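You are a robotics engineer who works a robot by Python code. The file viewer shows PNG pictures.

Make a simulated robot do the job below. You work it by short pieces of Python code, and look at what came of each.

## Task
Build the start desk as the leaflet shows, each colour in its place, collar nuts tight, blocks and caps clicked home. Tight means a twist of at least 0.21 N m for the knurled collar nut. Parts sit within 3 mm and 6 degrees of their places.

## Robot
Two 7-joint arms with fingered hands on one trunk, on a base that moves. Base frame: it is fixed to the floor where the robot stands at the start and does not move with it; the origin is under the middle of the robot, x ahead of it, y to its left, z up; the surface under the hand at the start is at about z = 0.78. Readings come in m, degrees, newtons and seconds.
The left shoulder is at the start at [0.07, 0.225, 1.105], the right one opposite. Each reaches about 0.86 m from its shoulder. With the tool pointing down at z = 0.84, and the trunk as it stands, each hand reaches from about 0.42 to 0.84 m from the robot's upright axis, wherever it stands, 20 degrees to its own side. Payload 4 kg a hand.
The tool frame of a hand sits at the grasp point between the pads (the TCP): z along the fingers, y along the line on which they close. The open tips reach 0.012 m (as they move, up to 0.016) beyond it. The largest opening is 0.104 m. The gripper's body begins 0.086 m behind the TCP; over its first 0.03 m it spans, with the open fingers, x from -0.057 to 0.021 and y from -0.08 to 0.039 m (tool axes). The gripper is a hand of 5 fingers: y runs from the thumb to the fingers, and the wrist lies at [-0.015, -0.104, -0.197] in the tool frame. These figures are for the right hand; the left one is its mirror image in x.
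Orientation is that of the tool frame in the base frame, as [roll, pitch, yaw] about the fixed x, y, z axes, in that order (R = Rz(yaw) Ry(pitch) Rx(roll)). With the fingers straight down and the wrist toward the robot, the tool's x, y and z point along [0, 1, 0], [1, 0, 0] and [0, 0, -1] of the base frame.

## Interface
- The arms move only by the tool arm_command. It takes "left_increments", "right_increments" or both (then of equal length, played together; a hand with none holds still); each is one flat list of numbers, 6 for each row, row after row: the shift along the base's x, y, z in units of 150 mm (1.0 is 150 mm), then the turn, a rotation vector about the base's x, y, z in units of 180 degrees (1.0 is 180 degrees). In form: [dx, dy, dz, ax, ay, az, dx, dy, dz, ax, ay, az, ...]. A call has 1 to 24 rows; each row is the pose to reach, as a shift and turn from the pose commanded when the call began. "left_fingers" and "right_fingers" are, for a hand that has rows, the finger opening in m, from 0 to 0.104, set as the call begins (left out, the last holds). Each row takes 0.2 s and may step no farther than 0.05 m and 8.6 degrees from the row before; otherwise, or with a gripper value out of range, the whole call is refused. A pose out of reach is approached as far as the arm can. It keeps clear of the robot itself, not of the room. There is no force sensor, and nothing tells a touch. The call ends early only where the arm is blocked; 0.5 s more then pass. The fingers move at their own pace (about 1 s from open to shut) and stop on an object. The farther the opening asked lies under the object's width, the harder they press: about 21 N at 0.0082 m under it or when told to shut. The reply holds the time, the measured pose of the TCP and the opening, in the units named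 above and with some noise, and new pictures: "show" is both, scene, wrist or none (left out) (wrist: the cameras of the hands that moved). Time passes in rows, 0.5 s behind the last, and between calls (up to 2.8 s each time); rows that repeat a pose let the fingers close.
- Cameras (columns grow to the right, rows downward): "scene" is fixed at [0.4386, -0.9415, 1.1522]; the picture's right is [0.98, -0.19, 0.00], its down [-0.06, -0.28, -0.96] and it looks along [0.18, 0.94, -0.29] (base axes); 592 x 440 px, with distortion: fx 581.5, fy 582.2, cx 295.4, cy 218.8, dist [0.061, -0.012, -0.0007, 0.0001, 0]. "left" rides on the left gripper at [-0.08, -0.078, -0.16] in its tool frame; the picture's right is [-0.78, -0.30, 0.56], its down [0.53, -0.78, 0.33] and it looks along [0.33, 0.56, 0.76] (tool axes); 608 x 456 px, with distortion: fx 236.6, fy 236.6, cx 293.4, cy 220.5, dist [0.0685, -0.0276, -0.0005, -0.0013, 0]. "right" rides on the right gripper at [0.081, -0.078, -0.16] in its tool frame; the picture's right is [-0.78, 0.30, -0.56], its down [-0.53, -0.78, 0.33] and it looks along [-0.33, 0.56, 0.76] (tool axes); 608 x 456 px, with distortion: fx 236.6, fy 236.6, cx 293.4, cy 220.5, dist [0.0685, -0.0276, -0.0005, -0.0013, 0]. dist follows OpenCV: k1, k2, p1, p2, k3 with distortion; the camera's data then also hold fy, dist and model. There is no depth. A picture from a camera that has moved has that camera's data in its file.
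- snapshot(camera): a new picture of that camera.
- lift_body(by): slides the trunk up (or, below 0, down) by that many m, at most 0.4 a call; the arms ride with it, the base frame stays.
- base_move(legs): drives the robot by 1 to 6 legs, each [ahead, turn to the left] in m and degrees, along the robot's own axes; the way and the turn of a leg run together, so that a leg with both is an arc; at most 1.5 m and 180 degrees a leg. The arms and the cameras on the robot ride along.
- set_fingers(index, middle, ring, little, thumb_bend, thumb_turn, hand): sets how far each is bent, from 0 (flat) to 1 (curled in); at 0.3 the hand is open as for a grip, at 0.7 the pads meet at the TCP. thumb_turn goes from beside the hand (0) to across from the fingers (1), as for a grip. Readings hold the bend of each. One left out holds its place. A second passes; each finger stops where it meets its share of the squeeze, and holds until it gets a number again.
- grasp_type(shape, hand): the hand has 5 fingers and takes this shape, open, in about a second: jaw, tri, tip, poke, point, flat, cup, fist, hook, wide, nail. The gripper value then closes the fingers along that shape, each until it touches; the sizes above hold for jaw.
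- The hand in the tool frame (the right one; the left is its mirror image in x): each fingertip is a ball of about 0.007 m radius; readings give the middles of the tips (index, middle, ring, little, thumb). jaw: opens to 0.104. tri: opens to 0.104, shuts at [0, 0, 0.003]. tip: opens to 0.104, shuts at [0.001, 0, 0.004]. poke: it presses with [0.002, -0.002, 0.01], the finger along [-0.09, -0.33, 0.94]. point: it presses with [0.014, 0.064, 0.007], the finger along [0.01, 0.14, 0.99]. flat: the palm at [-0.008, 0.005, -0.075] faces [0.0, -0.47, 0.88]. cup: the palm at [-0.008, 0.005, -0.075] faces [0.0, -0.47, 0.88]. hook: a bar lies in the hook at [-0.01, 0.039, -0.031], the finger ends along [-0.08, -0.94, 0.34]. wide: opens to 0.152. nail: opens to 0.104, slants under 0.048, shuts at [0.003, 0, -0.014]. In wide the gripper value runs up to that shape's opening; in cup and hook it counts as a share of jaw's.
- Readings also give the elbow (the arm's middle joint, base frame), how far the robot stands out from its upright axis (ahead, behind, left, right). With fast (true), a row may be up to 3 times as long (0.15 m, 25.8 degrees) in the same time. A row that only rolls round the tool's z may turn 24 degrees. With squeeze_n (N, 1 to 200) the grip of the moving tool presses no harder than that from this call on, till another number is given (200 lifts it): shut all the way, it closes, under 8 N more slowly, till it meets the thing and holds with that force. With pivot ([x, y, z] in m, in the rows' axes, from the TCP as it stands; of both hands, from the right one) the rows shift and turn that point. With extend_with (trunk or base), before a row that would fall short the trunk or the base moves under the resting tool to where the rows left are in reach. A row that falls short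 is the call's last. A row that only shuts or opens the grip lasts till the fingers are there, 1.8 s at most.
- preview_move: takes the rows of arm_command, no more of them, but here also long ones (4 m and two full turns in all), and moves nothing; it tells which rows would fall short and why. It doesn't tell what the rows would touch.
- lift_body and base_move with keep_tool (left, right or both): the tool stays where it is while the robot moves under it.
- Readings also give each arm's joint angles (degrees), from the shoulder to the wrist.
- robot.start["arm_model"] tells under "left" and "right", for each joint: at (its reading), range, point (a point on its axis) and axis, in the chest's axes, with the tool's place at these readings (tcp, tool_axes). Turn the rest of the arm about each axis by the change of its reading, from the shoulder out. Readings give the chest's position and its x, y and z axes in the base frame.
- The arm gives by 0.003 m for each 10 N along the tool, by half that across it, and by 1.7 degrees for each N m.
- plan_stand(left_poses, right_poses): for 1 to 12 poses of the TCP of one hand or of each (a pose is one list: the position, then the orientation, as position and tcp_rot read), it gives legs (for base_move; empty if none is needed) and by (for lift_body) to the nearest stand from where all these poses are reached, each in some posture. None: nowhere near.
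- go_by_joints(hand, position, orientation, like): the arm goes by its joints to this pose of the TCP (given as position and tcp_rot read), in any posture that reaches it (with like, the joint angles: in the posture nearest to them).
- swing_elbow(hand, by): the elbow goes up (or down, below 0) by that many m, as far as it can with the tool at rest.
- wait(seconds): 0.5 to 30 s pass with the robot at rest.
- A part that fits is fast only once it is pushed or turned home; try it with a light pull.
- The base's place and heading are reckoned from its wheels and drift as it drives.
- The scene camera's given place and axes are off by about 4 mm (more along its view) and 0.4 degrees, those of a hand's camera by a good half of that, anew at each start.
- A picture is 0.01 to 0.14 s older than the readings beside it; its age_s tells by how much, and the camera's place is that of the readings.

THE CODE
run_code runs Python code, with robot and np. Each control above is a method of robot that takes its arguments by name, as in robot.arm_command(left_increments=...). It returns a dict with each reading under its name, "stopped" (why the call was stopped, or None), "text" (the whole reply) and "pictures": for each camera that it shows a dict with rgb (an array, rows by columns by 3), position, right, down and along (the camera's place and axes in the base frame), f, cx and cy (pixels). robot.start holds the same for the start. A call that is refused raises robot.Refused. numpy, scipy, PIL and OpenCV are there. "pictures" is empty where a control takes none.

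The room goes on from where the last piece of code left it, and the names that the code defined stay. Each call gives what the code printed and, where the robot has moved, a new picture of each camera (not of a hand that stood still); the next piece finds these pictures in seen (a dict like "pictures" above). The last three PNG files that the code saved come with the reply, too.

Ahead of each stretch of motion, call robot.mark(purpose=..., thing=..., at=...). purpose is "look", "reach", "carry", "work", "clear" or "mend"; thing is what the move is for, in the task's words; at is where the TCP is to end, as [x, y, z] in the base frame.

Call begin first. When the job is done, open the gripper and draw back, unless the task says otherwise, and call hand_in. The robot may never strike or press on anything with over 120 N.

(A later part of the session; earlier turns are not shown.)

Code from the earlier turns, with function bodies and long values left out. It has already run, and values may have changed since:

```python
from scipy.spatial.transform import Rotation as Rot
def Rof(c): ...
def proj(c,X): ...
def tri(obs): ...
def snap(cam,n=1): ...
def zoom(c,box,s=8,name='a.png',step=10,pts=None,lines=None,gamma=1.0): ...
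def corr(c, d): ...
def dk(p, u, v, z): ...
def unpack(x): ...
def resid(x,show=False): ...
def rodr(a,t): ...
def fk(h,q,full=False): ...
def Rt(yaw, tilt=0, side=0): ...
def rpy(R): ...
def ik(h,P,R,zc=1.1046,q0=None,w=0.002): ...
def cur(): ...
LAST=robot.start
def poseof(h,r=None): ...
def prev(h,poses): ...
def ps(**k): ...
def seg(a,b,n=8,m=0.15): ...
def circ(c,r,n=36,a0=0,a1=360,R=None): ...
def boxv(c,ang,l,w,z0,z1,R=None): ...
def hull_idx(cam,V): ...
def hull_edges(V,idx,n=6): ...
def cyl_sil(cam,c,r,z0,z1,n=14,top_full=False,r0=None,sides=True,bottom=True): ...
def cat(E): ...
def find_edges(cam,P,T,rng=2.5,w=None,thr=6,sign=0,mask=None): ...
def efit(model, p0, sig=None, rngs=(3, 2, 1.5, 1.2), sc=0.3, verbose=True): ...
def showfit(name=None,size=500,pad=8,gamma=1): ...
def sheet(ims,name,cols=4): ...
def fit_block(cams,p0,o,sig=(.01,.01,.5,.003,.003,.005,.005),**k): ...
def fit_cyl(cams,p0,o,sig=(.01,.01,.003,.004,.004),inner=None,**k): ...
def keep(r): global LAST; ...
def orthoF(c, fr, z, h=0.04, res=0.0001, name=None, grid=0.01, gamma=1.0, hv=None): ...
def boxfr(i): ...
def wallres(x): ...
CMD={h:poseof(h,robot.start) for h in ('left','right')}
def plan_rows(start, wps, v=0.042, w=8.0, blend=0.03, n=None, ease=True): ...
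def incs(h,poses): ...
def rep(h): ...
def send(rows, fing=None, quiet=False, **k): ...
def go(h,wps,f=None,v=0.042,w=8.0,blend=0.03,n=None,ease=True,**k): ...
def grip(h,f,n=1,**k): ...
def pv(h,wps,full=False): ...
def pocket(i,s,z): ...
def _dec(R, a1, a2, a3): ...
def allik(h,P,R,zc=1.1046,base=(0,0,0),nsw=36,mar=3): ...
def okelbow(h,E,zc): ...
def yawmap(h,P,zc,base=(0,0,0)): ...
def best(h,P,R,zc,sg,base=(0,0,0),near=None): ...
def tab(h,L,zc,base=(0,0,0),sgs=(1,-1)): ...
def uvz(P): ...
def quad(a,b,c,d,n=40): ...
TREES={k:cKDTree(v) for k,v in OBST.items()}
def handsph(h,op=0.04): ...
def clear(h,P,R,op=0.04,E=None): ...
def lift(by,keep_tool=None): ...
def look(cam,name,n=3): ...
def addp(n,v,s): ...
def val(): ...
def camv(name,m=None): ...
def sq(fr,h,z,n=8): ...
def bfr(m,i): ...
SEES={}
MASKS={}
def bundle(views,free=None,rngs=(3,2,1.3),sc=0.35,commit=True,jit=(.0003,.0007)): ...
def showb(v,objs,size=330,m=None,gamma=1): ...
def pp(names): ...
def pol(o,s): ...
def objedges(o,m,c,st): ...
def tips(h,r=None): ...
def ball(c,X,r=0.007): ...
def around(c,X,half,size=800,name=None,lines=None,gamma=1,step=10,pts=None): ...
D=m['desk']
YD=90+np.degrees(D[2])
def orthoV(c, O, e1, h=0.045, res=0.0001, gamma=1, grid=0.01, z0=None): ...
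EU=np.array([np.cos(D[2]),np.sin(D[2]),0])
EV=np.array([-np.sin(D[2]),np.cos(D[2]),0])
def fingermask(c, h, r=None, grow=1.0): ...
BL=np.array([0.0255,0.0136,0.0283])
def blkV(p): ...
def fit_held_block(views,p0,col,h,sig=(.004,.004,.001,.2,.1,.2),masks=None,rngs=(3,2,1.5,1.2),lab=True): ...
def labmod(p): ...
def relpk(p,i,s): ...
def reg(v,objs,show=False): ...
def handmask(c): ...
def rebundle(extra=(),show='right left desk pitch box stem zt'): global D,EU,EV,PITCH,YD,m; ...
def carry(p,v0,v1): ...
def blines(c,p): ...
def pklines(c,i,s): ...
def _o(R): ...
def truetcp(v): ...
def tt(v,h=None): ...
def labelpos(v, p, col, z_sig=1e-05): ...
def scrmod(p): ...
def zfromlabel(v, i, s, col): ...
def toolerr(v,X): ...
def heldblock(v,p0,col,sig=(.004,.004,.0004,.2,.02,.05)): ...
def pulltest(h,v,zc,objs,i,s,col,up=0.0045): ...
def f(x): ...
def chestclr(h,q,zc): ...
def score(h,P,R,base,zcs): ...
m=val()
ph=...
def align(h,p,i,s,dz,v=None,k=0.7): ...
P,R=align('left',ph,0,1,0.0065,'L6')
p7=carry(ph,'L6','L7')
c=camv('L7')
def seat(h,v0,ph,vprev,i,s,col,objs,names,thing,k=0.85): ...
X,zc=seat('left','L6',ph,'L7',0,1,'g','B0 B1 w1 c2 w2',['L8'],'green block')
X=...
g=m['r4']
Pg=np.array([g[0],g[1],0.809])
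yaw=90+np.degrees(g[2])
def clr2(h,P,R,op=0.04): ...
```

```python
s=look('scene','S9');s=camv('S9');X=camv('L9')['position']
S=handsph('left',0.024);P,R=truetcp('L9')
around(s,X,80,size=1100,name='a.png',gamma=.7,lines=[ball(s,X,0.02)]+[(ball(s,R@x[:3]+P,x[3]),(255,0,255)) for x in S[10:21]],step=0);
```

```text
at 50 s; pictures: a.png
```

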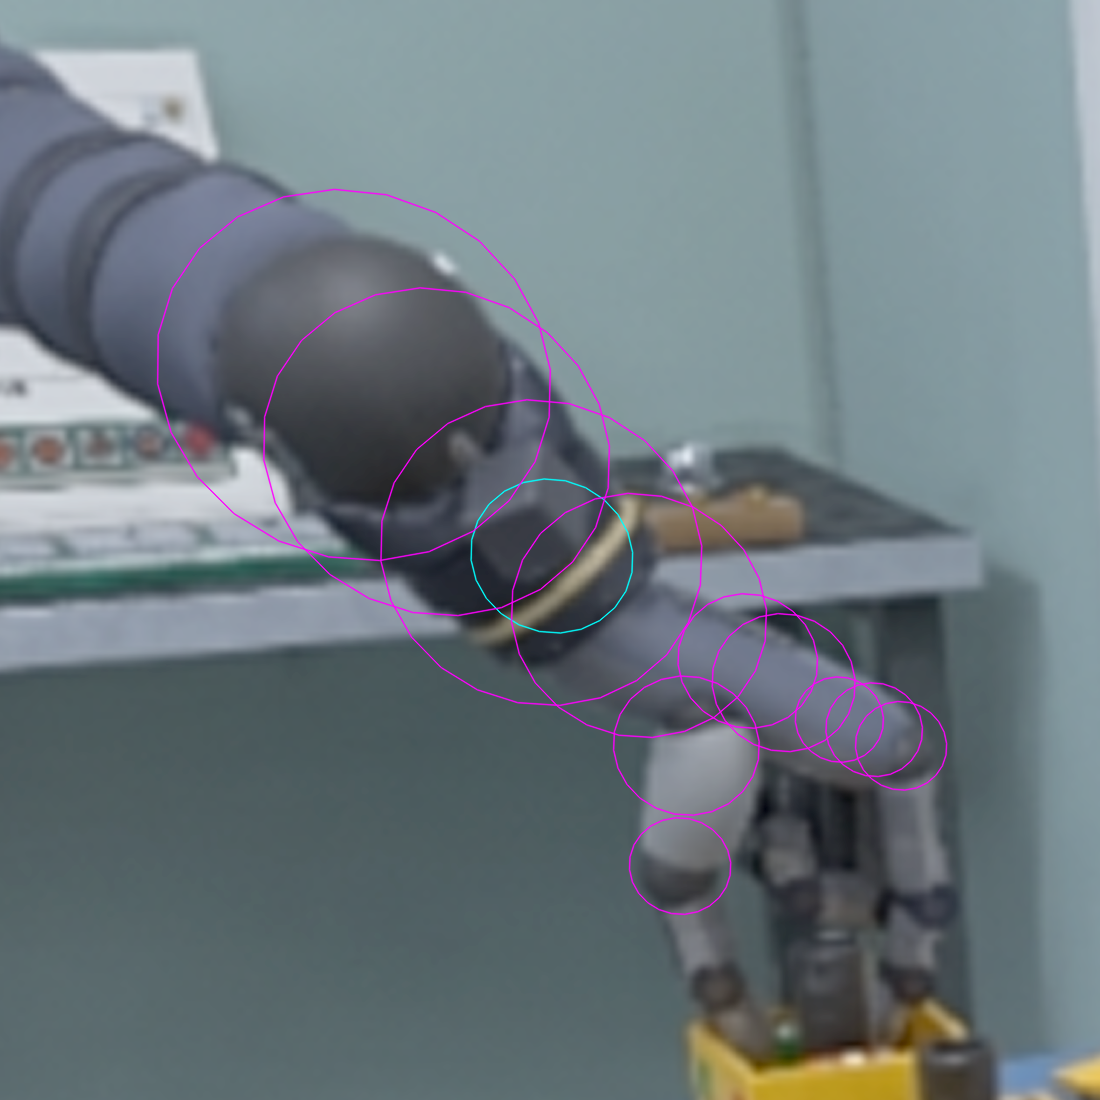

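```python
def pathclr(h,wps,op=0.045):
    rows=plan_rows(CMD[h],wps,v=0.01,w=2);L=[clear(h,P,R,op) for P,R in rows]
    print('min clearance',{k:min(l[k] for l in L) for k in L[0]})
P,R=CMD['left']
robot.mark(purpose='clear',thing='green block',at=[P[0],P[1],0.86])
go('left',[(np.r_[P[:2],0.858],R)],f=0.030,v=0.02,ease=False,squeeze_n=18)
g=m['r4'];yaw=90+np.degrees(g[2]);Rg=Rt(yaw-4,0,-13);Pg=np.array([g[0],g[1],0.8092])
W=[(np.r_[P[:2]+[0.02,0.01],0.885],R),(Pg+[-0.01,0.003,0.07],Rg),(Pg+[0,0,0.03],Rg)]
pathclr('left',W+[(Pg,Rg)]);r=pv('left',W+[(Pg,Rg)])
if 'short' not in r['text']:
    robot.mark(purpose='reach',thing='red block',at=Pg.tolist())
    go('left',W,f=0.042)
    c=look('left','L10');SEES['L10']='r4 w2 lC w1'.split();MASKS['L10']=handmask(c)
    rebundle(['L10'],show='left r4 zt');tt('L10')
```

```text
left t=51.1 P [0.3371, 0.2586, 0.8592] rpy [-179.9, 0.0, 109.3] err mm [1.1, -1.9, 1.2] deg [-0.0, 0.1, -0.1] open 0.0304 q [-9, 55, -39, 134, -5, -78, 81] chest 1.296
min clearance {'leaf': (0.013, 21), 'belt': (0.588, 21), 'wall': (0.101, 4)}
left 5 every row is in reach
left t=53.6 P [0.6458, 0.3142, 0.8396] rpy [179.9, 13.0, 119.2] err mm [-0.6, -0.8, 0.4] deg [0.0, -0.1, -0.0] open 0.0422 q [30, 33, -34, 74, 20, -54, 59] chest 1.296
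left [-0.0016, 0.0013, 0.0024, -0.002, 0.003, -0.0007] sd [0.9, 0.7, 1.1, 1.4, 1.4, 1.4]
r4 [0.6458, 0.3144, 0.582] sd [0.6, 0.6, 12.2]
zt [0.7808] sd [1.3]
jL10 [0.0004, -0.0008, 0.0004, 0.0024, 0.0008, -0.0002] sd [0.5, 0.5, 0.5, 1.7, 1.8, 1.8]
L10 true TCP [0.6457, 0.3137, 0.8384] minus cmd uvz mm [-1.1, -1.0, -0.8] rot [0.02, -0.16, -0.15]
at 54 s; pictures: scene, left
```

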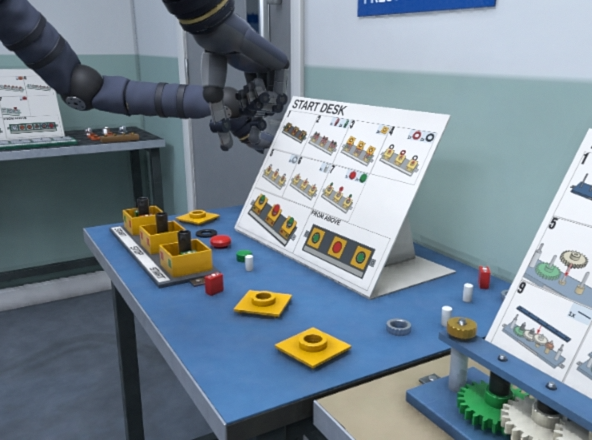

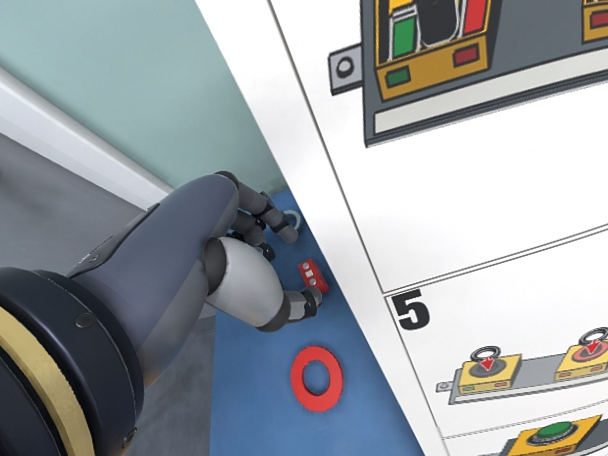

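```python
SEES['L10']='r4 w2'.split();rebundle(['L10'],show='left r4 zt');tt('L10')
g=m['r4'];Pg=np.array([g[0],g[1],0.8092])
go('left',[(Pg,Rg)],v=0.015)
c=look('left','L11');reg('L11','r4 w2');tt('L11');e,R=toolerr('L11',[g[0],g[1],0.8092])
T=tips('left');c=camv('L11');print(LAST['left_fingertips'])
around(c,T[[0,4]].mean(0),45,name='a.png',lines=[ball(c,T[0],.006),ball(c,T[4],.0075)],gamma=.8);
```

```text
left [-0.0016, 0.0013, 0.0024, -0.002, 0.003, -0.0007] sd [0.9, 0.7, 1.1, 1.4, 1.4, 1.4]
r4 [0.6458, 0.3144, 0.5821] sd [0.6, 0.6, 12.2]
zt [0.7808] sd [1.3]
jL10 [0.0004, -0.0008, 0.0004, 0.0025, 0.0008, -0.0002] sd [0.5, 0.5, 0.5, 1.7, 1.8, 1.8]
L10 true TCP [0.6457, 0.3137, 0.8384] minus cmd uvz mm [-1.0, -1.0, -0.8] rot [0.02, -0.16, -0.15]
left t=54.6 P [0.6456, 0.3119, 0.81] rpy [179.8, 13.0, 119.2] err mm [-0.2, -2.5, 0.8] deg [0.1, -0.2, 0.0] open 0.0422 q [30, 31, -35, 69, 18, -50, 59] chest 1.296
L11 jit [1.4, -1.5, 0.3, 3.2, 2.8, -1.1] {'r4': 0.26, 'w2': 0.11}
L11 true TCP [0.6447, 0.3114, 0.8082] minus cmd uvz mm [-2.0, -2.4, -1.0] rot [-0.01, -0.31, -0.2]
target in tool mm [ 1.8  2.4 -1.5]
[[-0.0009, 0.0284, 0.0049], [0.0088, -0.0035, -0.0474], [0.0252, -0.0065, -0.055], [0.0361, -0.0076, -0.0623], [-0.0001, -0.0291, 0.0031]]
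at 55 s; pictures: scene, left, a.png
```

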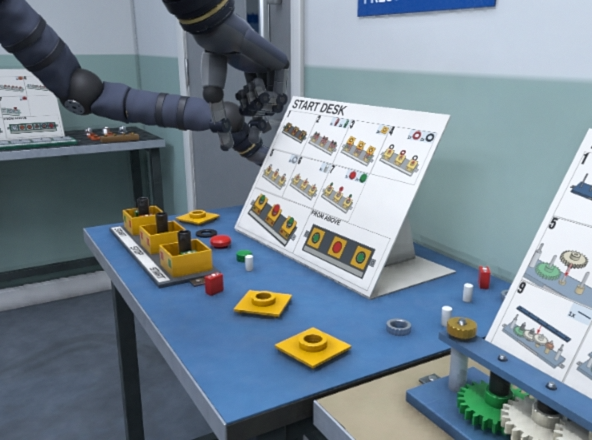

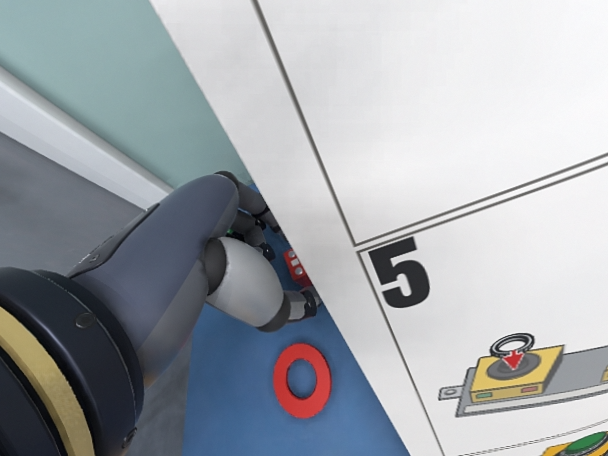

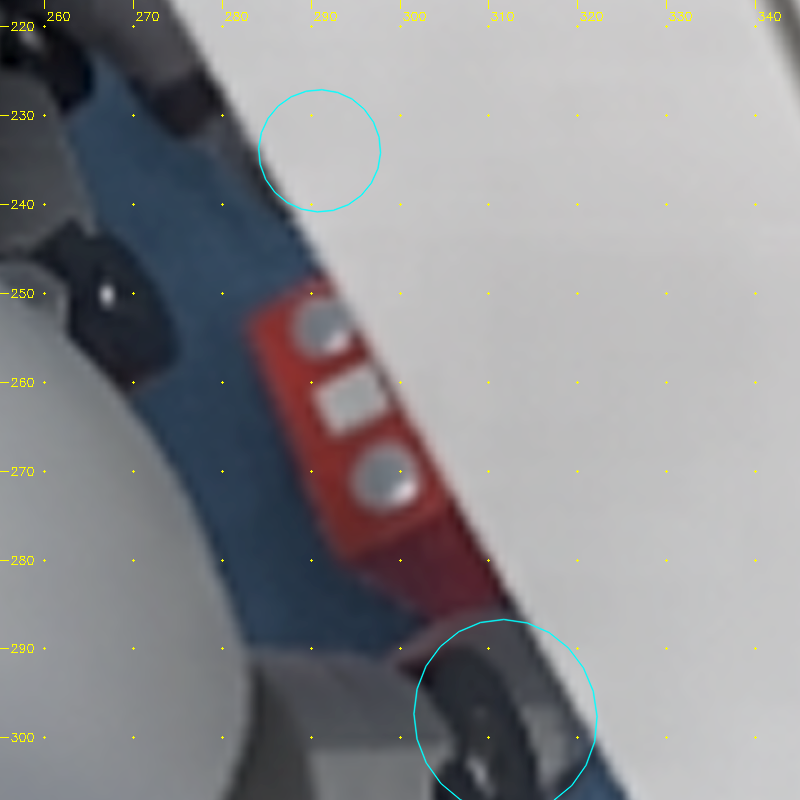

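```python
P,R=CMD['left'];d=R@[0.0015,0.001,0];d[2]=0;P=P+d
send({'left':[(P,R)]*4},{'left':0.0},squeeze_n=18,quiet=True);rep('left')
if LAST['left_opening']>0.0255: grip('left',0.0)
look('left','L12');reg('L12','w2');tt('L12');dzh=m['zt'][0]+BL[2]-0.5*(truetcp('L12')[0][2]+CMD['left'][0][2]);print(dzh,LAST['left_fingertips'])
Rp=Rot.from_euler('z',D[2]-g[2]).as_matrix()@Rg
W=[(P+[-0.004,0.002,0.045],Rg),(P+[-0.12,-0.01,0.1],Rg),(pocket(1,1,0.91)+EV*0.02+EU*0.02,Rp),(pocket(1,1,0.886),Rp)]
pathclr('left',W);r=pv('left',W+[(pocket(1,1,0.815),Rp)])
if 'short' not in r['text'] and 0.016<LAST['left_opening']<0.026:
    robot.mark(purpose='carry',thing='red block',at=pocket(1,1,0.82).tolist())
    go('left',W,v=0.038)
    c=look('left','L13');SEES['L13']='B1 B2 S2 c2 c1 p1 r1'.split();MASKS['L13']=handmask(c)
    rebundle(['L13'],show='left desk zt');tt('L13');P,R=truetcp('L13')
    p=fit_held_block(['L13'],[P[0],P[1],P[2]+dzh,D[2],0,0],'r','left',sig=(.004,.004,.0004,.2,.03,.05));ph=heldblock('L13',np.r_[p[:2],P[2]+dzh,p[3:]],'r');relpk(ph,1,1)
    a=showfit(size=800,gamma=.7);c=camv('L13')
    sheet([a,around(c,pocket(1,1,.83),70,gamma=.7,lines=pklines(c,1,-1)+pklines(c,1,1))],'a.png',2)
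```

```text
left t=55.9 P [0.6465, 0.3152, 0.8097] rpy [179.8, 13.0, 119.2] err mm [0.6, -0.9, 0.5] deg [0.1, -0.2, 0.0] open 0.0213 q [30, 31, -35, 69, 18, -50, 59] chest 1.295
L12 jit [0.1, -0.9, 0.6, 2.6, 0.2, -0.2] {'w2': 0.08}
L12 true TCP [0.6453, 0.3136, 0.8098] minus cmd uvz mm [-1.4, -2.2, 0.6] rot [0.02, -0.3, -0.03]
-0.0004065468905517511 [[0.0002, 0.0154, 0.004], [0.0078, -0.0032, -0.0487], [0.0254, -0.0073, -0.0566], [0.0367, -0.0079, -0.0635], [-0.0005, -0.0201, 0.0035]]
min clearance {'leaf': (0.015, 21), 'belt': (0.591, 21), 'wall': (0.102, 4)}
left 6 every row is in reach
left t=58.8 P [0.3778, 0.1421, 0.8875] rpy [-180.0, 12.8, 104.7] err mm [0.7, 0.2, 1.5] deg [0.2, 0.1, 0.1] open 0.0191 q [1, 40, -44, 132, -3, -79, 76] chest 1.296
left [-0.0011, 0.0015, 0.0029, -0.0023, 0.0026, -0.0001] sd [0.8, 0.7, 1.1, 1.3, 1.3, 1.3]
desk [0.3838, 0.1222, 0.3271] sd [0.5, 0.5, 1.0]
zt [0.7806] sd [1.3]
jL13 [0.0009, 0.0003, 0.0007, -0.001, -0.0001, 0.0007] sd [0.4, 0.4, 0.4, 1.4, 1.3, 1.1]
L13 true TCP [0.3759, 0.1415, 0.8866] minus cmd uvz mm [-1.2, 0.0, 0.6] rot [0.26, 0.07, 0.01]
fit [0.3773, 0.1423, 0.886, 0.2892, 0.0263, 0.0078] sd [0.0002, 0.0002, 0.0004, 0.0082, 0.01, 0.0047] n 38 mad 0.10
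fit [0.3774, 0.1425, 0.8859, 0.2838, 0.0345, 0.006] sd [0.0002, 0.0001, 0.0004, 0.0071, 0.0103, 0.0049] n 52 mad 0.13
bottom uvz [-0.5, 0.5, 65.6] top [0.5, 0.3, 93.9] yaw -2.5 pitch 2.0 roll 0.3
at 59 s; pictures: scene, left, a.png
```

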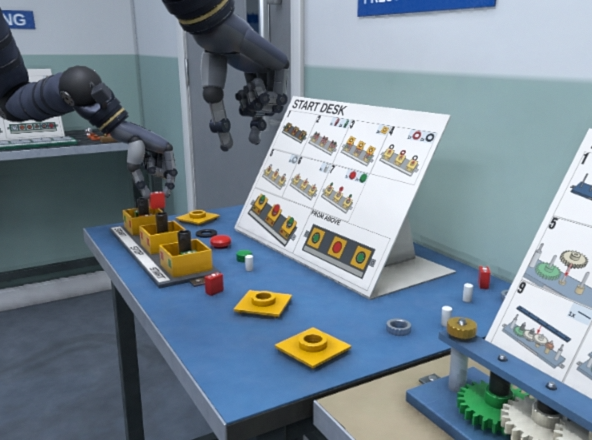

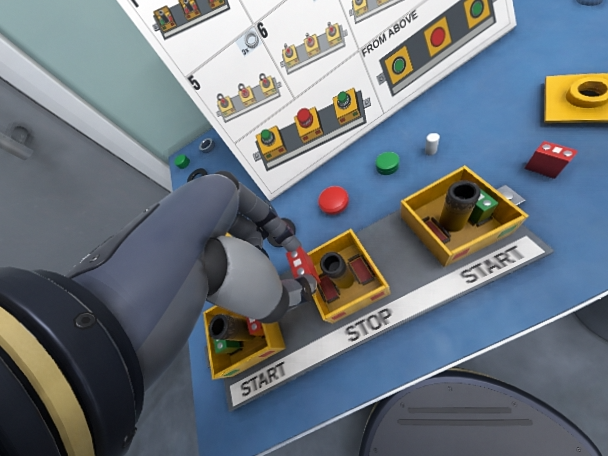

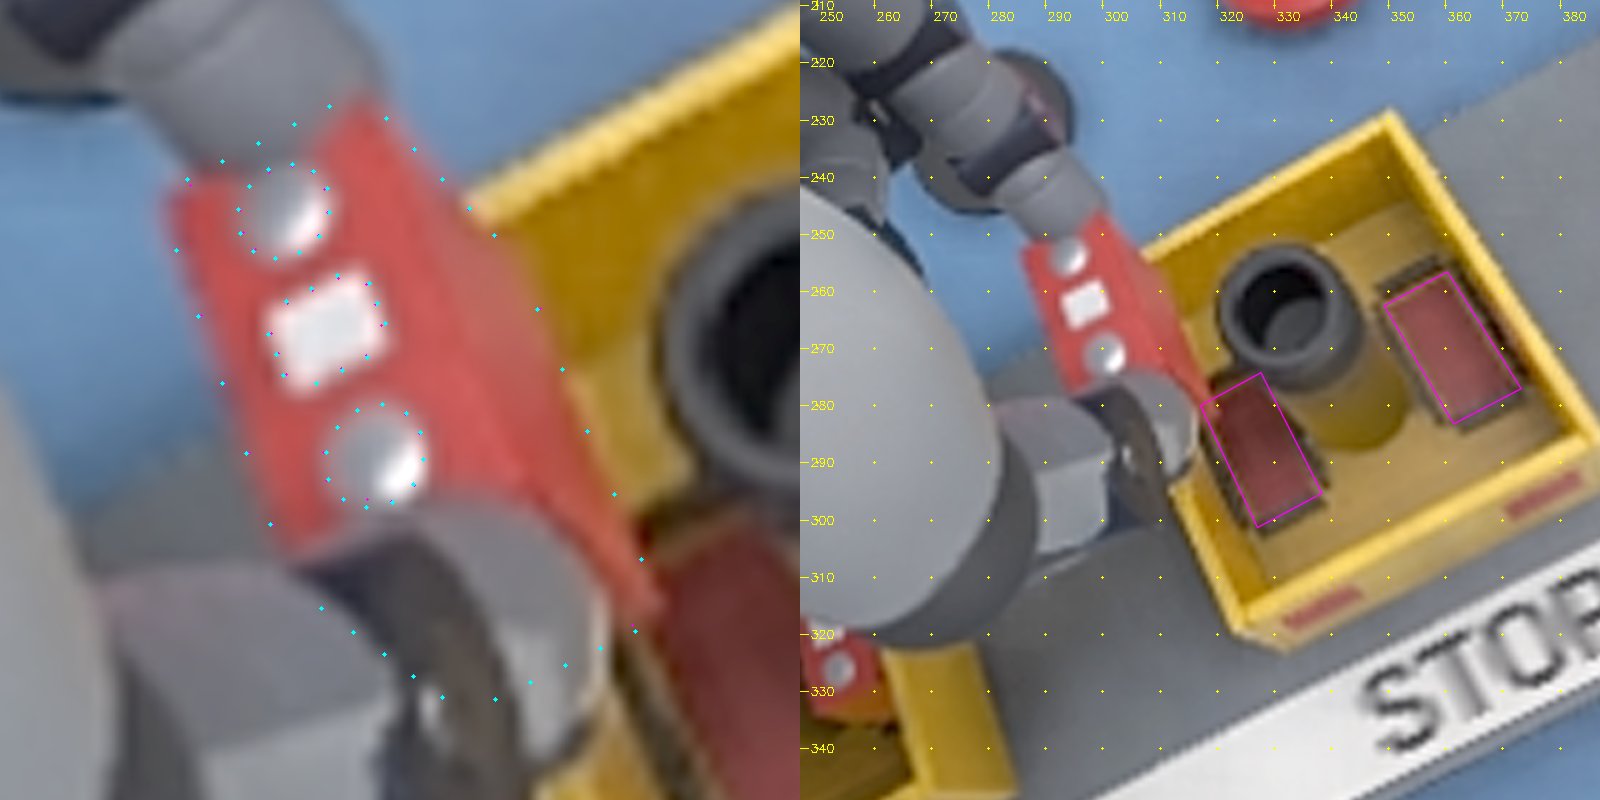

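```python
def ZF(): return val()['box'][2]-0.031
def align(h,p,i,s,dz,v=None,k=0.5):
    V,R=blkV(p);b=0.7*V[:4].mean(0)+0.3*(V[4:].mean(0)-[0,0,BL[2]]);t=pocket(i,s,ZF()+dz);P,Rc=CMD[h];dy=D[2]-p[3]
    if v is not None:
        e=truetcp(v)[0]-P;e[2]*=0.5;b=b-k*e
    Rz=Rot.from_euler('z',dy).as_matrix();b2=P+Rz@(b-P)
    return P+(t-b2),Rz@Rc
def seat(h,v0,ph,vprev,i,s,col,objs,names,thing,k=0.85):
    pn=carry(ph,v0,vprev);V,R=blkV(pn);b=0.7*V[:4].mean(0)+0.3*(V[4:].mean(0)-[0,0,BL[2]]);t=pocket(i,s,ZF()-0.0005)
    P,R=CMD[h];z0=P[2];zc=z0-(b[2]-t[2]);xy=P[:2]+k*(t-b)[:2]
    robot.mark(purpose='work',thing=thing,at=[xy[0],xy[1],zc])
    send({h:[(np.r_[xy,z],R) for z in (z0-0.0005,zc+0.0035,zc,zc-0.003,zc-0.0062)]})
    look(h,names[0]);reg(names[0],objs);tt(names[0]);relpk(carry(ph,v0,names[0]),i,s);X=zfromlabel(names[0],i,s,col)
    zc=truetcp(names[0])[0][2]-0.0003;print('top under rim mm %.1f'%((val()['box'][2]-X[2])*1e3))
    return X,zc
print(ZF(),m['box']);print('reference seated tops');[zfromlabel('L13',2,-1,'g'),zfromlabel('L6',0,-1,'r'),zfromlabel('L9',0,1,'g')]
P,R=align('left',ph,1,1,0.0065,'L13');print(P,rpy(R))
go('left',[([P[0],P[1],0.872],R),(P,R)],v=0.018,blend=0.005)
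OBJ='B1 B2 c2 c1 p1 r1'
c=look('left','L14');reg('L14',OBJ);tt('L14');p7=carry(ph,'L13','L14');relpk(p7,1,1)
c=camv('L14');around(c,pocket(1,1,.81),35,name='b.png',gamma=.6,lines=blines(c,p7)+pklines(c,1,1));
```

```text
0.7925168496213708 [0.034016   0.03098438 0.82351685 0.789     ]
reference seated tops
L13 top z 0.8214 side miss mm [0.2, 0.1] yaw 2.7
L6 top z 0.8219 side miss mm [0.0, -0.0] yaw 0.2
L9 top z 0.8208 side miss mm [0.3, -0.3] yaw 0.3
[0.37688948 0.14132885 0.82759534] [180.          13.         107.11034188]
left t=60.1 P [0.3771, 0.1406, 0.8289] rpy [-179.7, 12.7, 106.9] err mm [0.2, -0.7, 1.3] deg [0.2, 0.4, -0.3] open 0.0191 q [-3, 37, -46, 123, -10, -70, 80] chest 1.296
L14 jit [0.5, -0.5, 1.0, -0.6, -1.3, 0.1] {'B1': 0.14, 'B2': 0.15, 'c2': 0.21, 'c1': 0.2, 'p1': 0.22, 'r1': 0.22}
L14 true TCP [0.3751, 0.1398, 0.8274] minus cmd uvz mm [-2.2, -0.9, -0.2] rot [0.06, 0.23, -0.31]
bottom uvz [-2.0, -0.9, 6.4] top [-0.9, -1.0, 34.7] yaw -0.3 pitch 2.2 roll 0.2
at 60 s; pictures: scene, left, b.png
```

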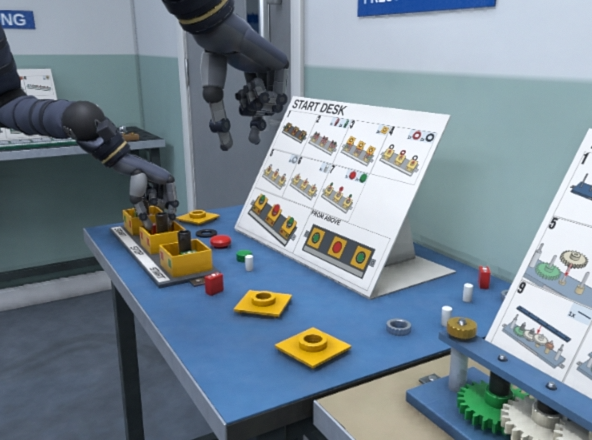

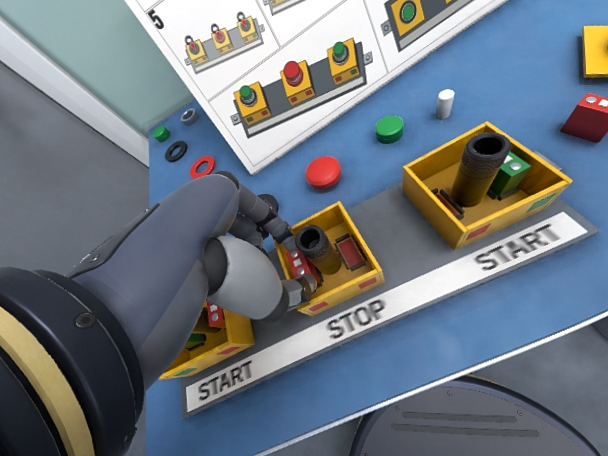

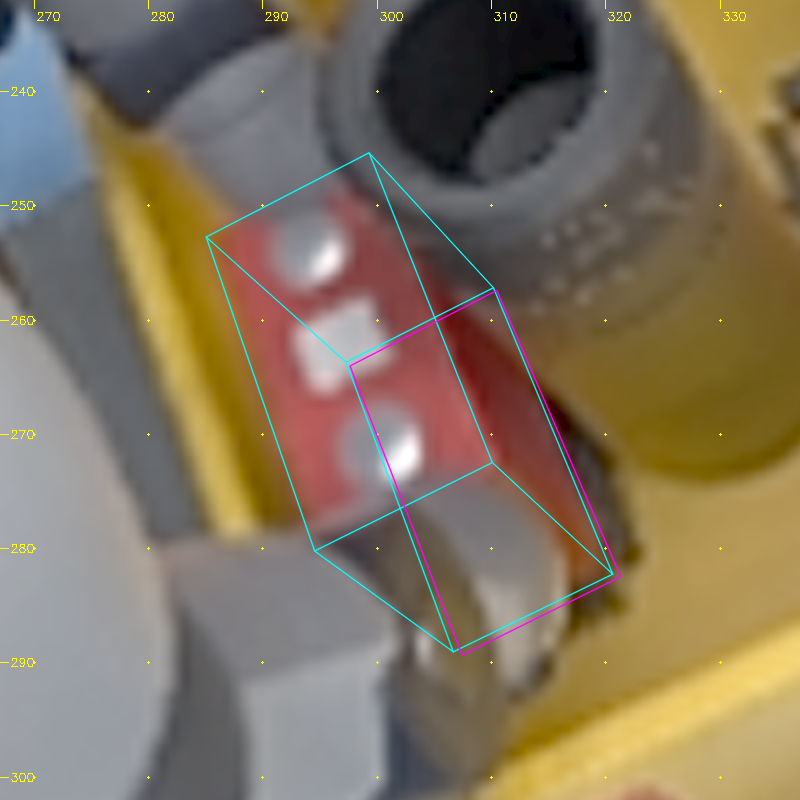

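```python
X,zc=seat('left','L13',ph,'L14',1,1,'r',OBJ,['L15'],'red block')
if X[2]<m['box'][2]-0.0008:
    X=pulltest('left','L16',zc,OBJ,1,1,'r')
    sheet([around(camv(v),pocket(1,1,.81),35,gamma=.6) for v in ('L15','L16')],'a.png',2)
else: around(camv('L15'),pocket(1,1,.81),35,gamma=.6,name='a.png')
```

```text
left t=61.3 P [0.3781, 0.1405, 0.8197] rpy [179.8, 13.3, 107.1] err mm [0.1, -2.0, 4.7] deg [-0.2, -0.3, 0.0] open 0.0193 q [-3, 37, -46, 121, -11, -69, 81] chest 1.295
L15 jit [0.2, -1.5, 0.4, 0.6, -0.0, -0.1] {'B1': 0.12, 'B2': 0.12, 'c2': 0.18, 'c1': 0.12, 'p1': 0.23, 'r1': 0.21}
L15 true TCP [0.3766, 0.1403, 0.8207] minus cmd uvz mm [-2.0, -1.7, 5.7] rot [-0.07, -0.28, -0.01]
bottom uvz [-0.2, -1.1, -0.3] top [0.7, -1.0, 28.0] yaw -0.0 pitch 1.7 roll -0.1
L15 top z 0.8211 side miss mm [0.5, -1.1] yaw -0.0
top under rim mm 2.4
left t=62.8 P [0.379, 0.141, 0.8227] rpy [-179.8, 12.8, 107.2] err mm [1.0, -1.5, -2.2] deg [0.1, 0.2, 0.0] open 0.0191 q [-2, 37, -46, 122, -10, -70, 81] chest 1.294
L16 jit [-0.2, 0.8, 0.0, -2.5, -0.8, 0.7] {'B1': 0.14, 'B2': 0.17, 'c2': 0.19, 'c1': 0.16, 'p1': 0.25, 'r1': 0.19}
L16 true TCP [0.3767, 0.1404, 0.8241] minus cmd uvz mm [-1.9, -1.6, -0.8] rot [0.08, 0.3, -0.01]
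L16 top z 0.8218 side miss mm [-0.0, 0.0] yaw 0.2
at 63 s; pictures: scene, left, a.png
```

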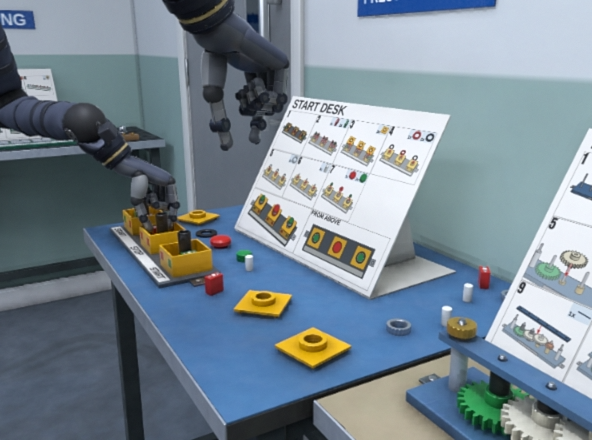

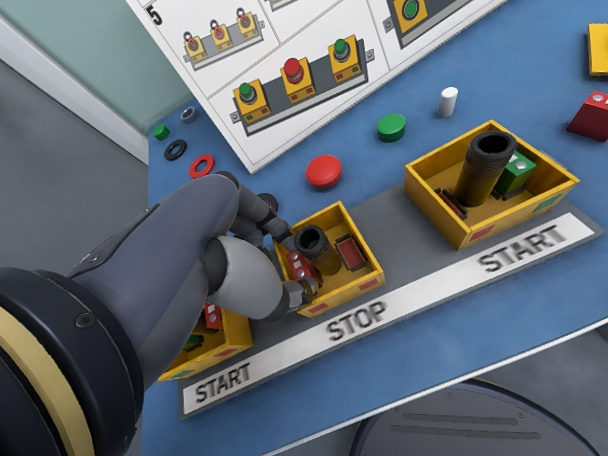

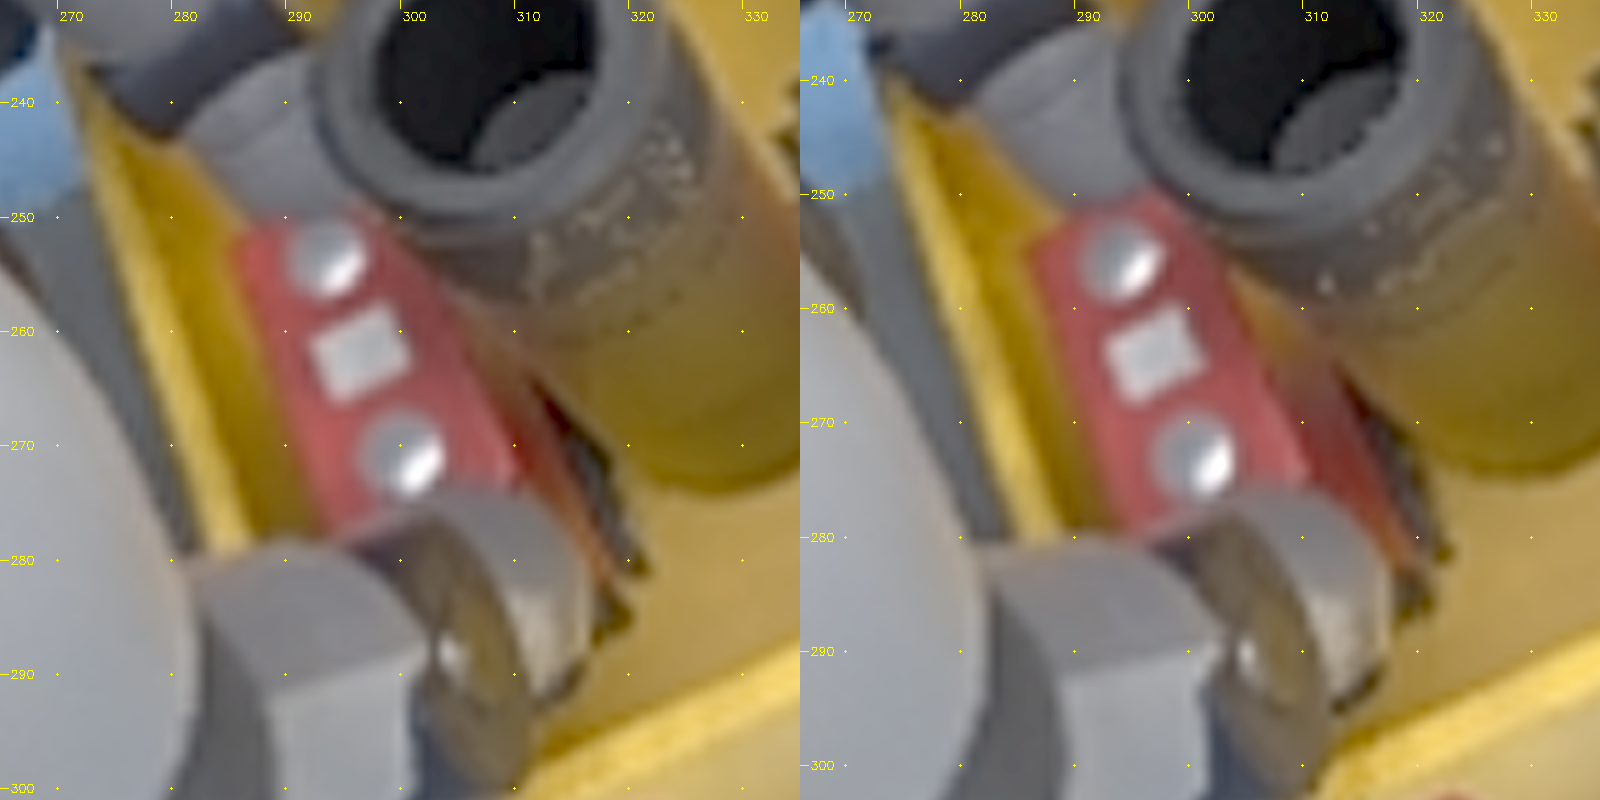

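```python
P,R=CMD['left']
robot.mark(purpose='clear',thing='red block',at=[P[0],P[1],0.86])
go('left',[(np.r_[P[:2],0.862],R)],f=0.030,v=0.02,ease=False,squeeze_n=18)
c=look('left','L17');reg('L17',OBJ);zfromlabel('L17',1,1,'r')
g=m['r1'];yaw=90+np.degrees(g[2]);Rg=Rt(yaw);Pg=np.array([g[0],g[1],0.8082])
W=[(np.r_[P[:2]+[0.01,-0.01],0.895],R),(Pg+[-0.005,0.02,0.095],Rg),(Pg+[0,0,0.05],Rg),(Pg+[0,0,0.01],Rg),(Pg,Rg)]
r=pv('left',W)
if 'short' not in r['text']:
    robot.mark(purpose='reach',thing='red block',at=Pg.tolist())
    go('left',W,f=0.042,v=0.036)
    c=look('left','L18');SEES['L18']='r1 lA lB n1 p2'.split();MASKS['L18']=handmask(c)
    rebundle(['L18'],show='left r1 zt');tt('L18');g=m['r1'];e,R=toolerr('L18',[g[0],g[1],0.8085])
    T=tips('left');c=camv('L18')
    sheet([around(camv('L17'),pocket(1,1,.81),45,gamma=.7),around(c,T[[0,4]].mean(0),45,lines=[ball(c,T[0],.006),ball(c,T[4],.0075)],gamma=.8)],'a.png',2)
```

```text
left t=63.7 P [0.3782, 0.1424, 0.8621] rpy [179.9, 13.0, 107.0] err mm [0.2, -0.1, 0.1] deg [0.0, -0.1, -0.1] open 0.0289 q [-1, 38, -45, 128, -7, -76, 79] chest 1.294
L17 jit [0.2, -0.1, -0.4, -0.5, -0.7, -1.6] {'B1': 0.09, 'B2': 0.1, 'c2': 0.12, 'c1': 0.12, 'p1': 0.19, 'r1': 0.28}
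L17 top z 0.8216 side miss mm [0.1, -0.2] yaw 1.4
left 5 every row is in reach
left t=67.6 P [0.4687, -0.0964, 0.8096] rpy [-179.8, 0.0, 128.8] err mm [2.7, -3.2, 1.4] deg [-0.1, 0.2, 0.1] open 0.0391 q [47, -11, -90, 64, 16, -97, 118] chest 1.296
left [-0.0012, 0.0012, 0.0029, -0.0022, 0.0027, 0.0002] sd [0.8, 0.7, 1.0, 1.2, 1.3, 1.2]
r1 [0.466, -0.0932, 0.6746] sd [0.4, 0.4, 10.3]
zt [0.7805] sd [1.2]
jL18 [-0.0004, -0.0008, -0.0003, 0.0016, -0.0005, -0.0008] sd [0.4, 0.4, 0.4, 1.7, 1.8, 1.7]
L18 true TCP [0.4668, -0.0975, 0.81] minus cmd uvz mm [-0.6, -4.4, 1.8] rot [-0.02, 0.16, 0.11]
target in tool mm [3.9 2.1 1.5]
at 68 s; pictures: scene, left, a.png
```

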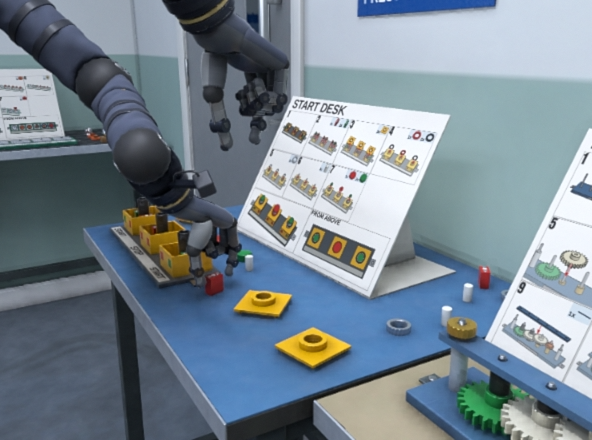

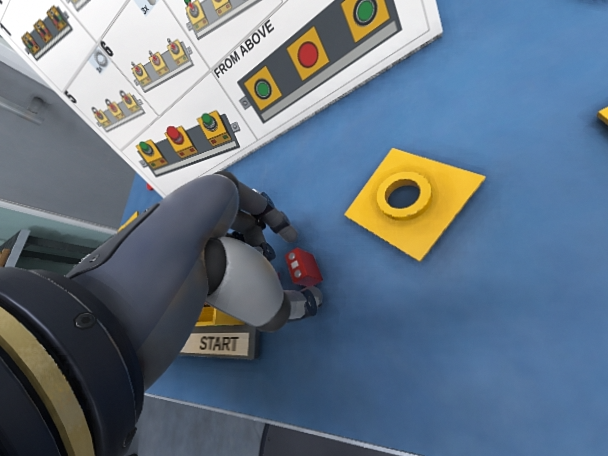

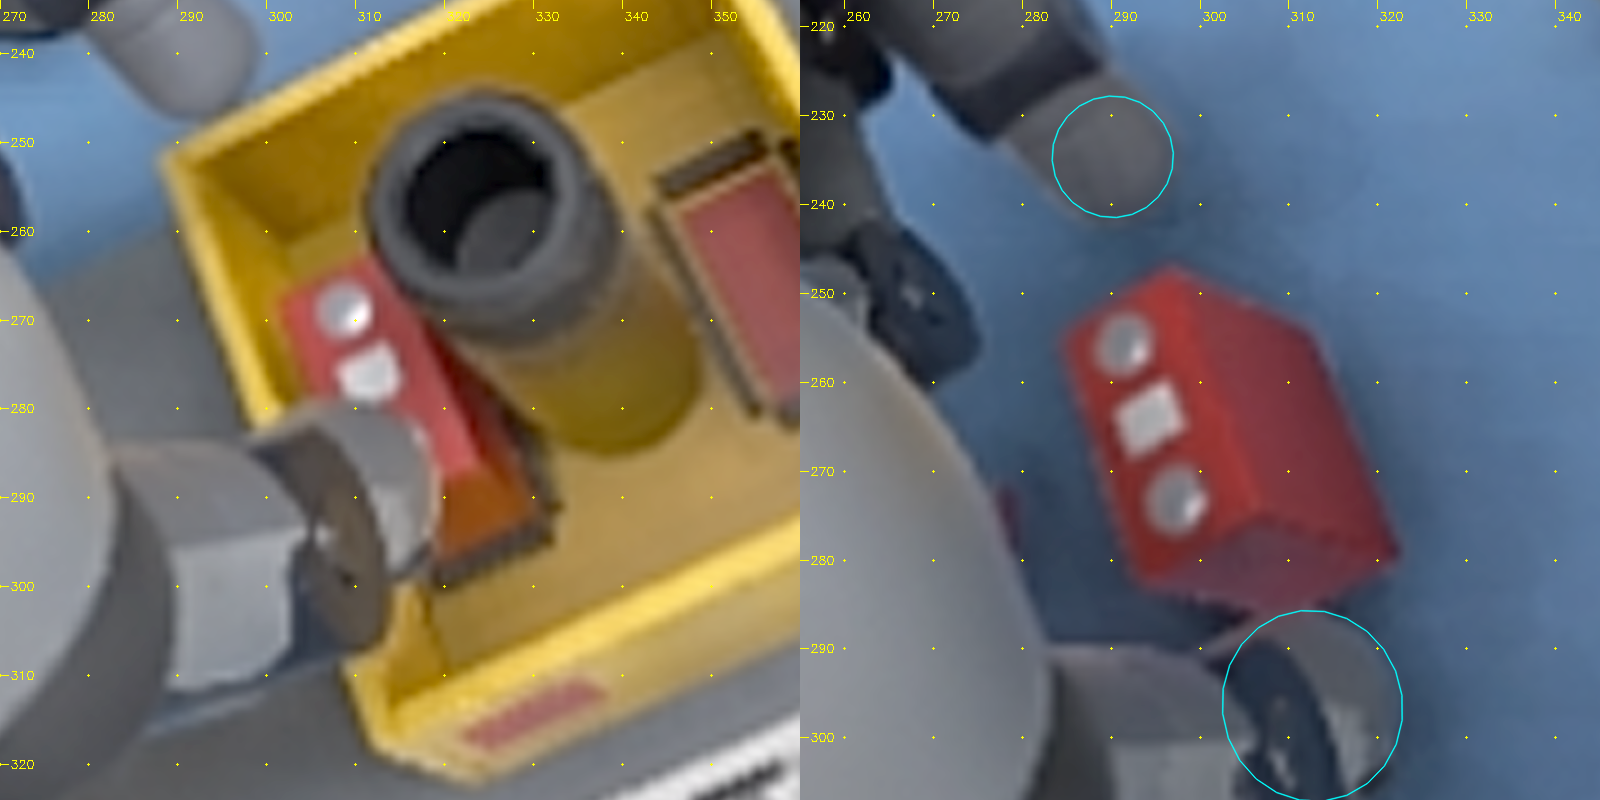

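```python
P,R=CMD['left'];d=R@[0.0024,0.001,0.0006];P=P+d
send({'left':[(P,R)]*4},{'left':0.0},squeeze_n=18)
if LAST['left_opening']>0.0255: grip('left',0.0)
look('left','L19');reg('L19','lA');tt('L19');dzh=m['zt'][0]+BL[2]-truetcp('L19')[0][2];print(dzh,LAST['left_fingertips'])
W=[(P+[0,0,0.07],Rg),(pocket(2,1,0.915)-EV*0.035+EU*0.02,Rt(YD+5)),(pocket(2,1,0.9),Rt(YD)),(pocket(2,1,0.885),Rt(YD))]
rows=plan_rows(CMD['left'],W,v=0.005,w=1);print('low near stem',[np.round(uvz(P)-uvz(pocket(2,0,0.852)),3).tolist() for P,R in rows if np.linalg.norm(P[:2]-pocket(2,0,0)[:2])<0.035][::4])
r=pv('left',W+[(pocket(2,1,0.815),Rt(YD))])
if 'short' not in r['text'] and 0.016<LAST['left_opening']<0.026:
    robot.mark(purpose='carry',thing='red block',at=pocket(2,1,0.82).tolist())
    go('left',W,v=0.036)
    c=look('left','L20');SEES['L20']='B2 lA lB c1 p1'.split();MASKS['L20']=handmask(c)
    rebundle(['L20'],show='left desk zt');tt('L20');P,R=truetcp('L20')
    p=fit_held_block(['L20'],[P[0],P[1],P[2]+dzh,D[2],0,0],'r','left',sig=(.004,.004,.0004,.2,.03,.05));ph=heldblock('L20',np.r_[p[:2],P[2]+dzh,p[3:]],'r');relpk(ph,2,1)
    a=showfit(size=800,gamma=.7);c=camv('L20')
    sheet([a,around(c,pocket(2,1,.83),70,gamma=.7,lines=pklines(c,2,1))],'a.png',2)
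```

```text
left t=68.9 P [0.4654, -0.0946, 0.808] rpy [-179.8, 0.0, 128.8] err mm [0.1, -3.9, 0.4] deg [-0.1, 0.2, 0.1] open 0.0215 q [47, -10, -90, 64, 16, -97, 119] chest 1.296
L19 jit [0.8, 0.9, -0.0, -1.8, 1.7, 1.2] {'lA': 0.1}
L19 true TCP [0.4659, -0.0953, 0.8082] minus cmd uvz mm [-0.9, -4.6, 0.6] rot [-0.19, 0.25, 0.12]
0.0006108054055804502 [[-0.0001, 0.0157, 0.0041], [0.009, -0.0037, -0.0487], [0.0257, -0.0066, -0.0569], [0.0361, -0.0076, -0.0657], [0.0001, -0.0186, 0.0032]]
low near stem [[0.018, -0.027, 0.057], [0.015, -0.01, 0.058], [0.008, 0.006, 0.053], [0.002, 0.017, 0.042]]
left 4 every row is in reach
left t=71.0 P [0.4175, 0.0236, 0.8857] rpy [179.9, 0.2, 108.8] err mm [0.2, -0.0, 0.7] deg [-0.2, -0.2, 0.1] open 0.0193 q [53, 19, -94, 112, 17, -103, 110] chest 1.294
left [-0.001, 0.001, 0.0027, -0.0027, 0.0026, 0.0002] sd [0.8, 0.7, 1.0, 1.2, 1.2, 1.1]
desk [0.3839, 0.1221, 0.3267] sd [0.5, 0.5, 0.9]
zt [0.7808] sd [1.2]
jL20 [0.0011, 0.0004, 0.0, -0.002, 0.0021, 0.0001] sd [0.4, 0.4, 0.4, 1.4, 1.4, 1.2]
L20 true TCP [0.4162, 0.0234, 0.8853] minus cmd uvz mm [-1.1, 0.1, 0.3] rot [-0.13, -0.03, 0.08]
fit [0.4175, 0.0259, 0.8857, 0.328, 0.0035, 0.0075] sd [0.0002, 0.0003, 0.0004, 0.0113, 0.0074, 0.0064] n 40 mad 0.15
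fit [0.4174, 0.0262, 0.8857, 0.3302, 0.0081, 0.0024] sd [0.0001, 0.0002, 0.0004, 0.009, 0.0069, 0.0058] n 53 mad 0.14
bottom uvz [0.7, 2.5, 65.4] top [1.0, 2.4, 93.7] yaw 0.2 pitch 0.5 roll 0.1
at 71 s; pictures: scene, left, a.png
```

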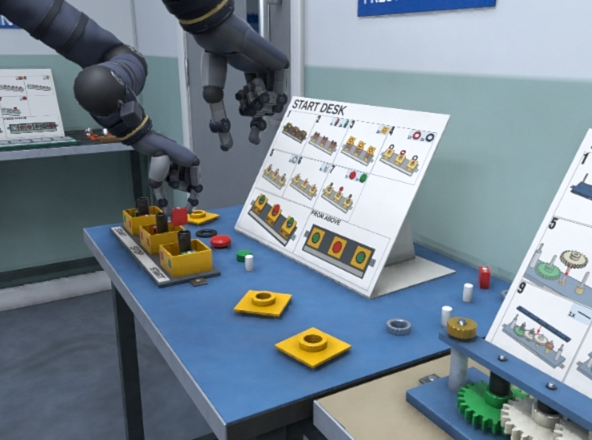

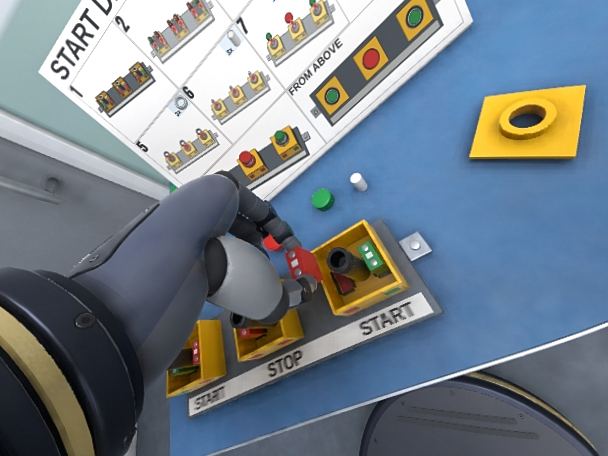

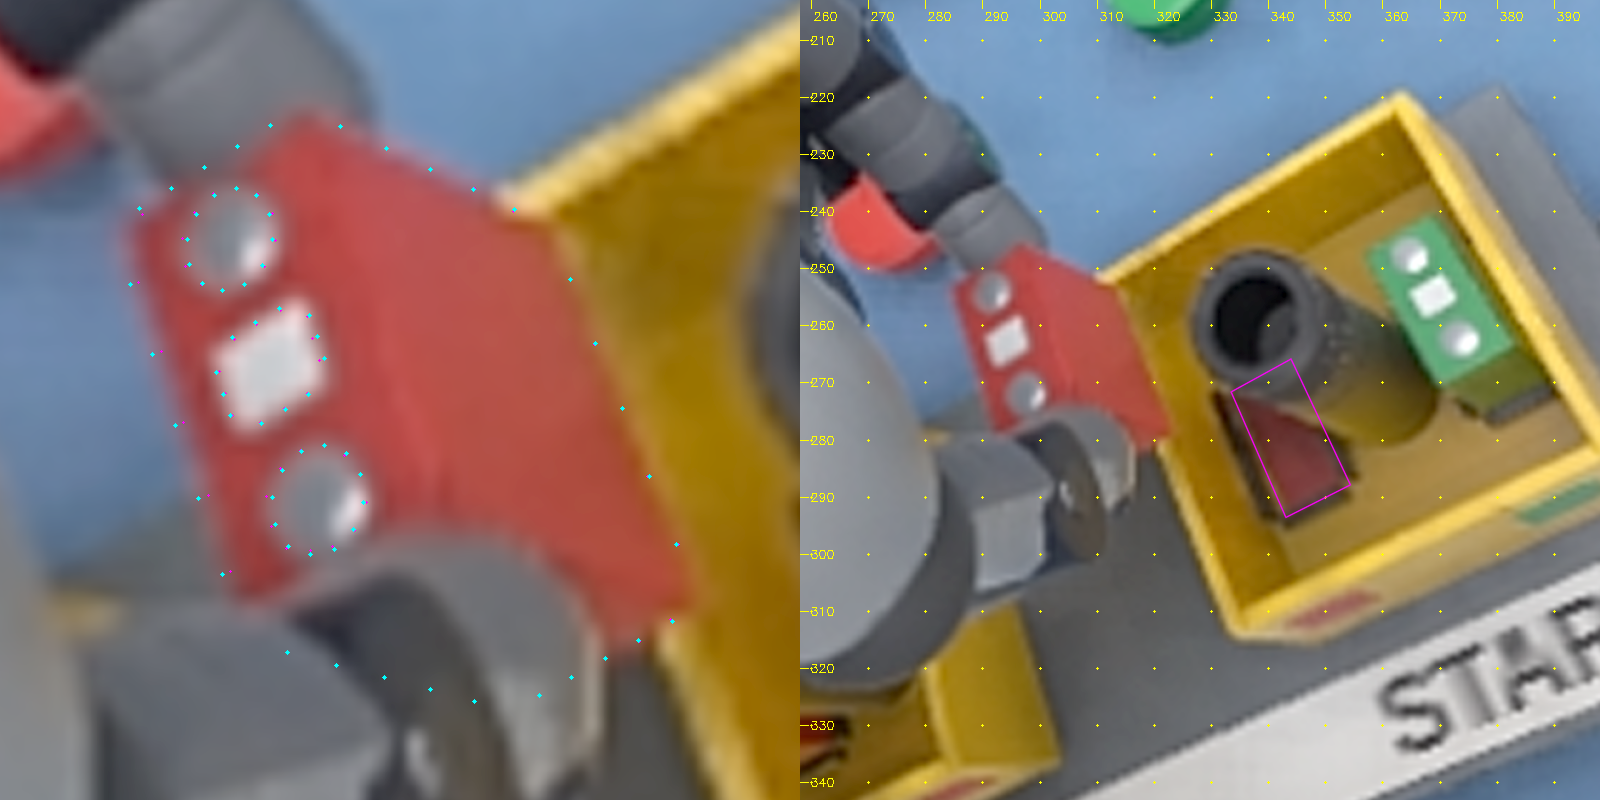

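```python
P,R=align('left',ph,2,1,0.0065,'L20',k=0.0);print(P,rpy(R))
go('left',[([P[0],P[1],0.872],R),(P,R)],v=0.018,blend=0.005)
OBJ='B2 lA c1 p1'
c=look('left','L21');reg('L21',OBJ);tt('L21');p7=carry(ph,'L20','L21');relpk(p7,2,1)
c=camv('L21');around(c,pocket(2,1,.81),35,name='b.png',gamma=.6,lines=blines(c,p7)+pklines(c,2,1));
```

```text
[0.4172896  0.02103854 0.8268835 ] [180.           0.         108.50686442]
left t=72.5 P [0.4196, 0.0208, 0.8267] rpy [-179.9, 0.0, 108.2] err mm [2.3, -0.2, -0.2] deg [-0.0, 0.1, -0.3] open 0.0193 q [49, 18, -97, 104, 12, -95, 111] chest 1.294
L21 jit [0.8, -0.1, -0.2, -1.4, 0.2, 1.2] {'B2': 0.17, 'lA': 0.11, 'c1': 0.15, 'p1': 0.17}
L21 true TCP [0.4166, 0.0203, 0.8273] minus cmd uvz mm [-0.9, -0.5, 0.4] rot [-0.09, 0.15, -0.2]
bottom uvz [0.1, -0.5, 7.4] top [0.4, -0.6, 35.7] yaw -0.3 pitch 0.6 roll 0.2
at 72 s; pictures: scene, left, b.png
```

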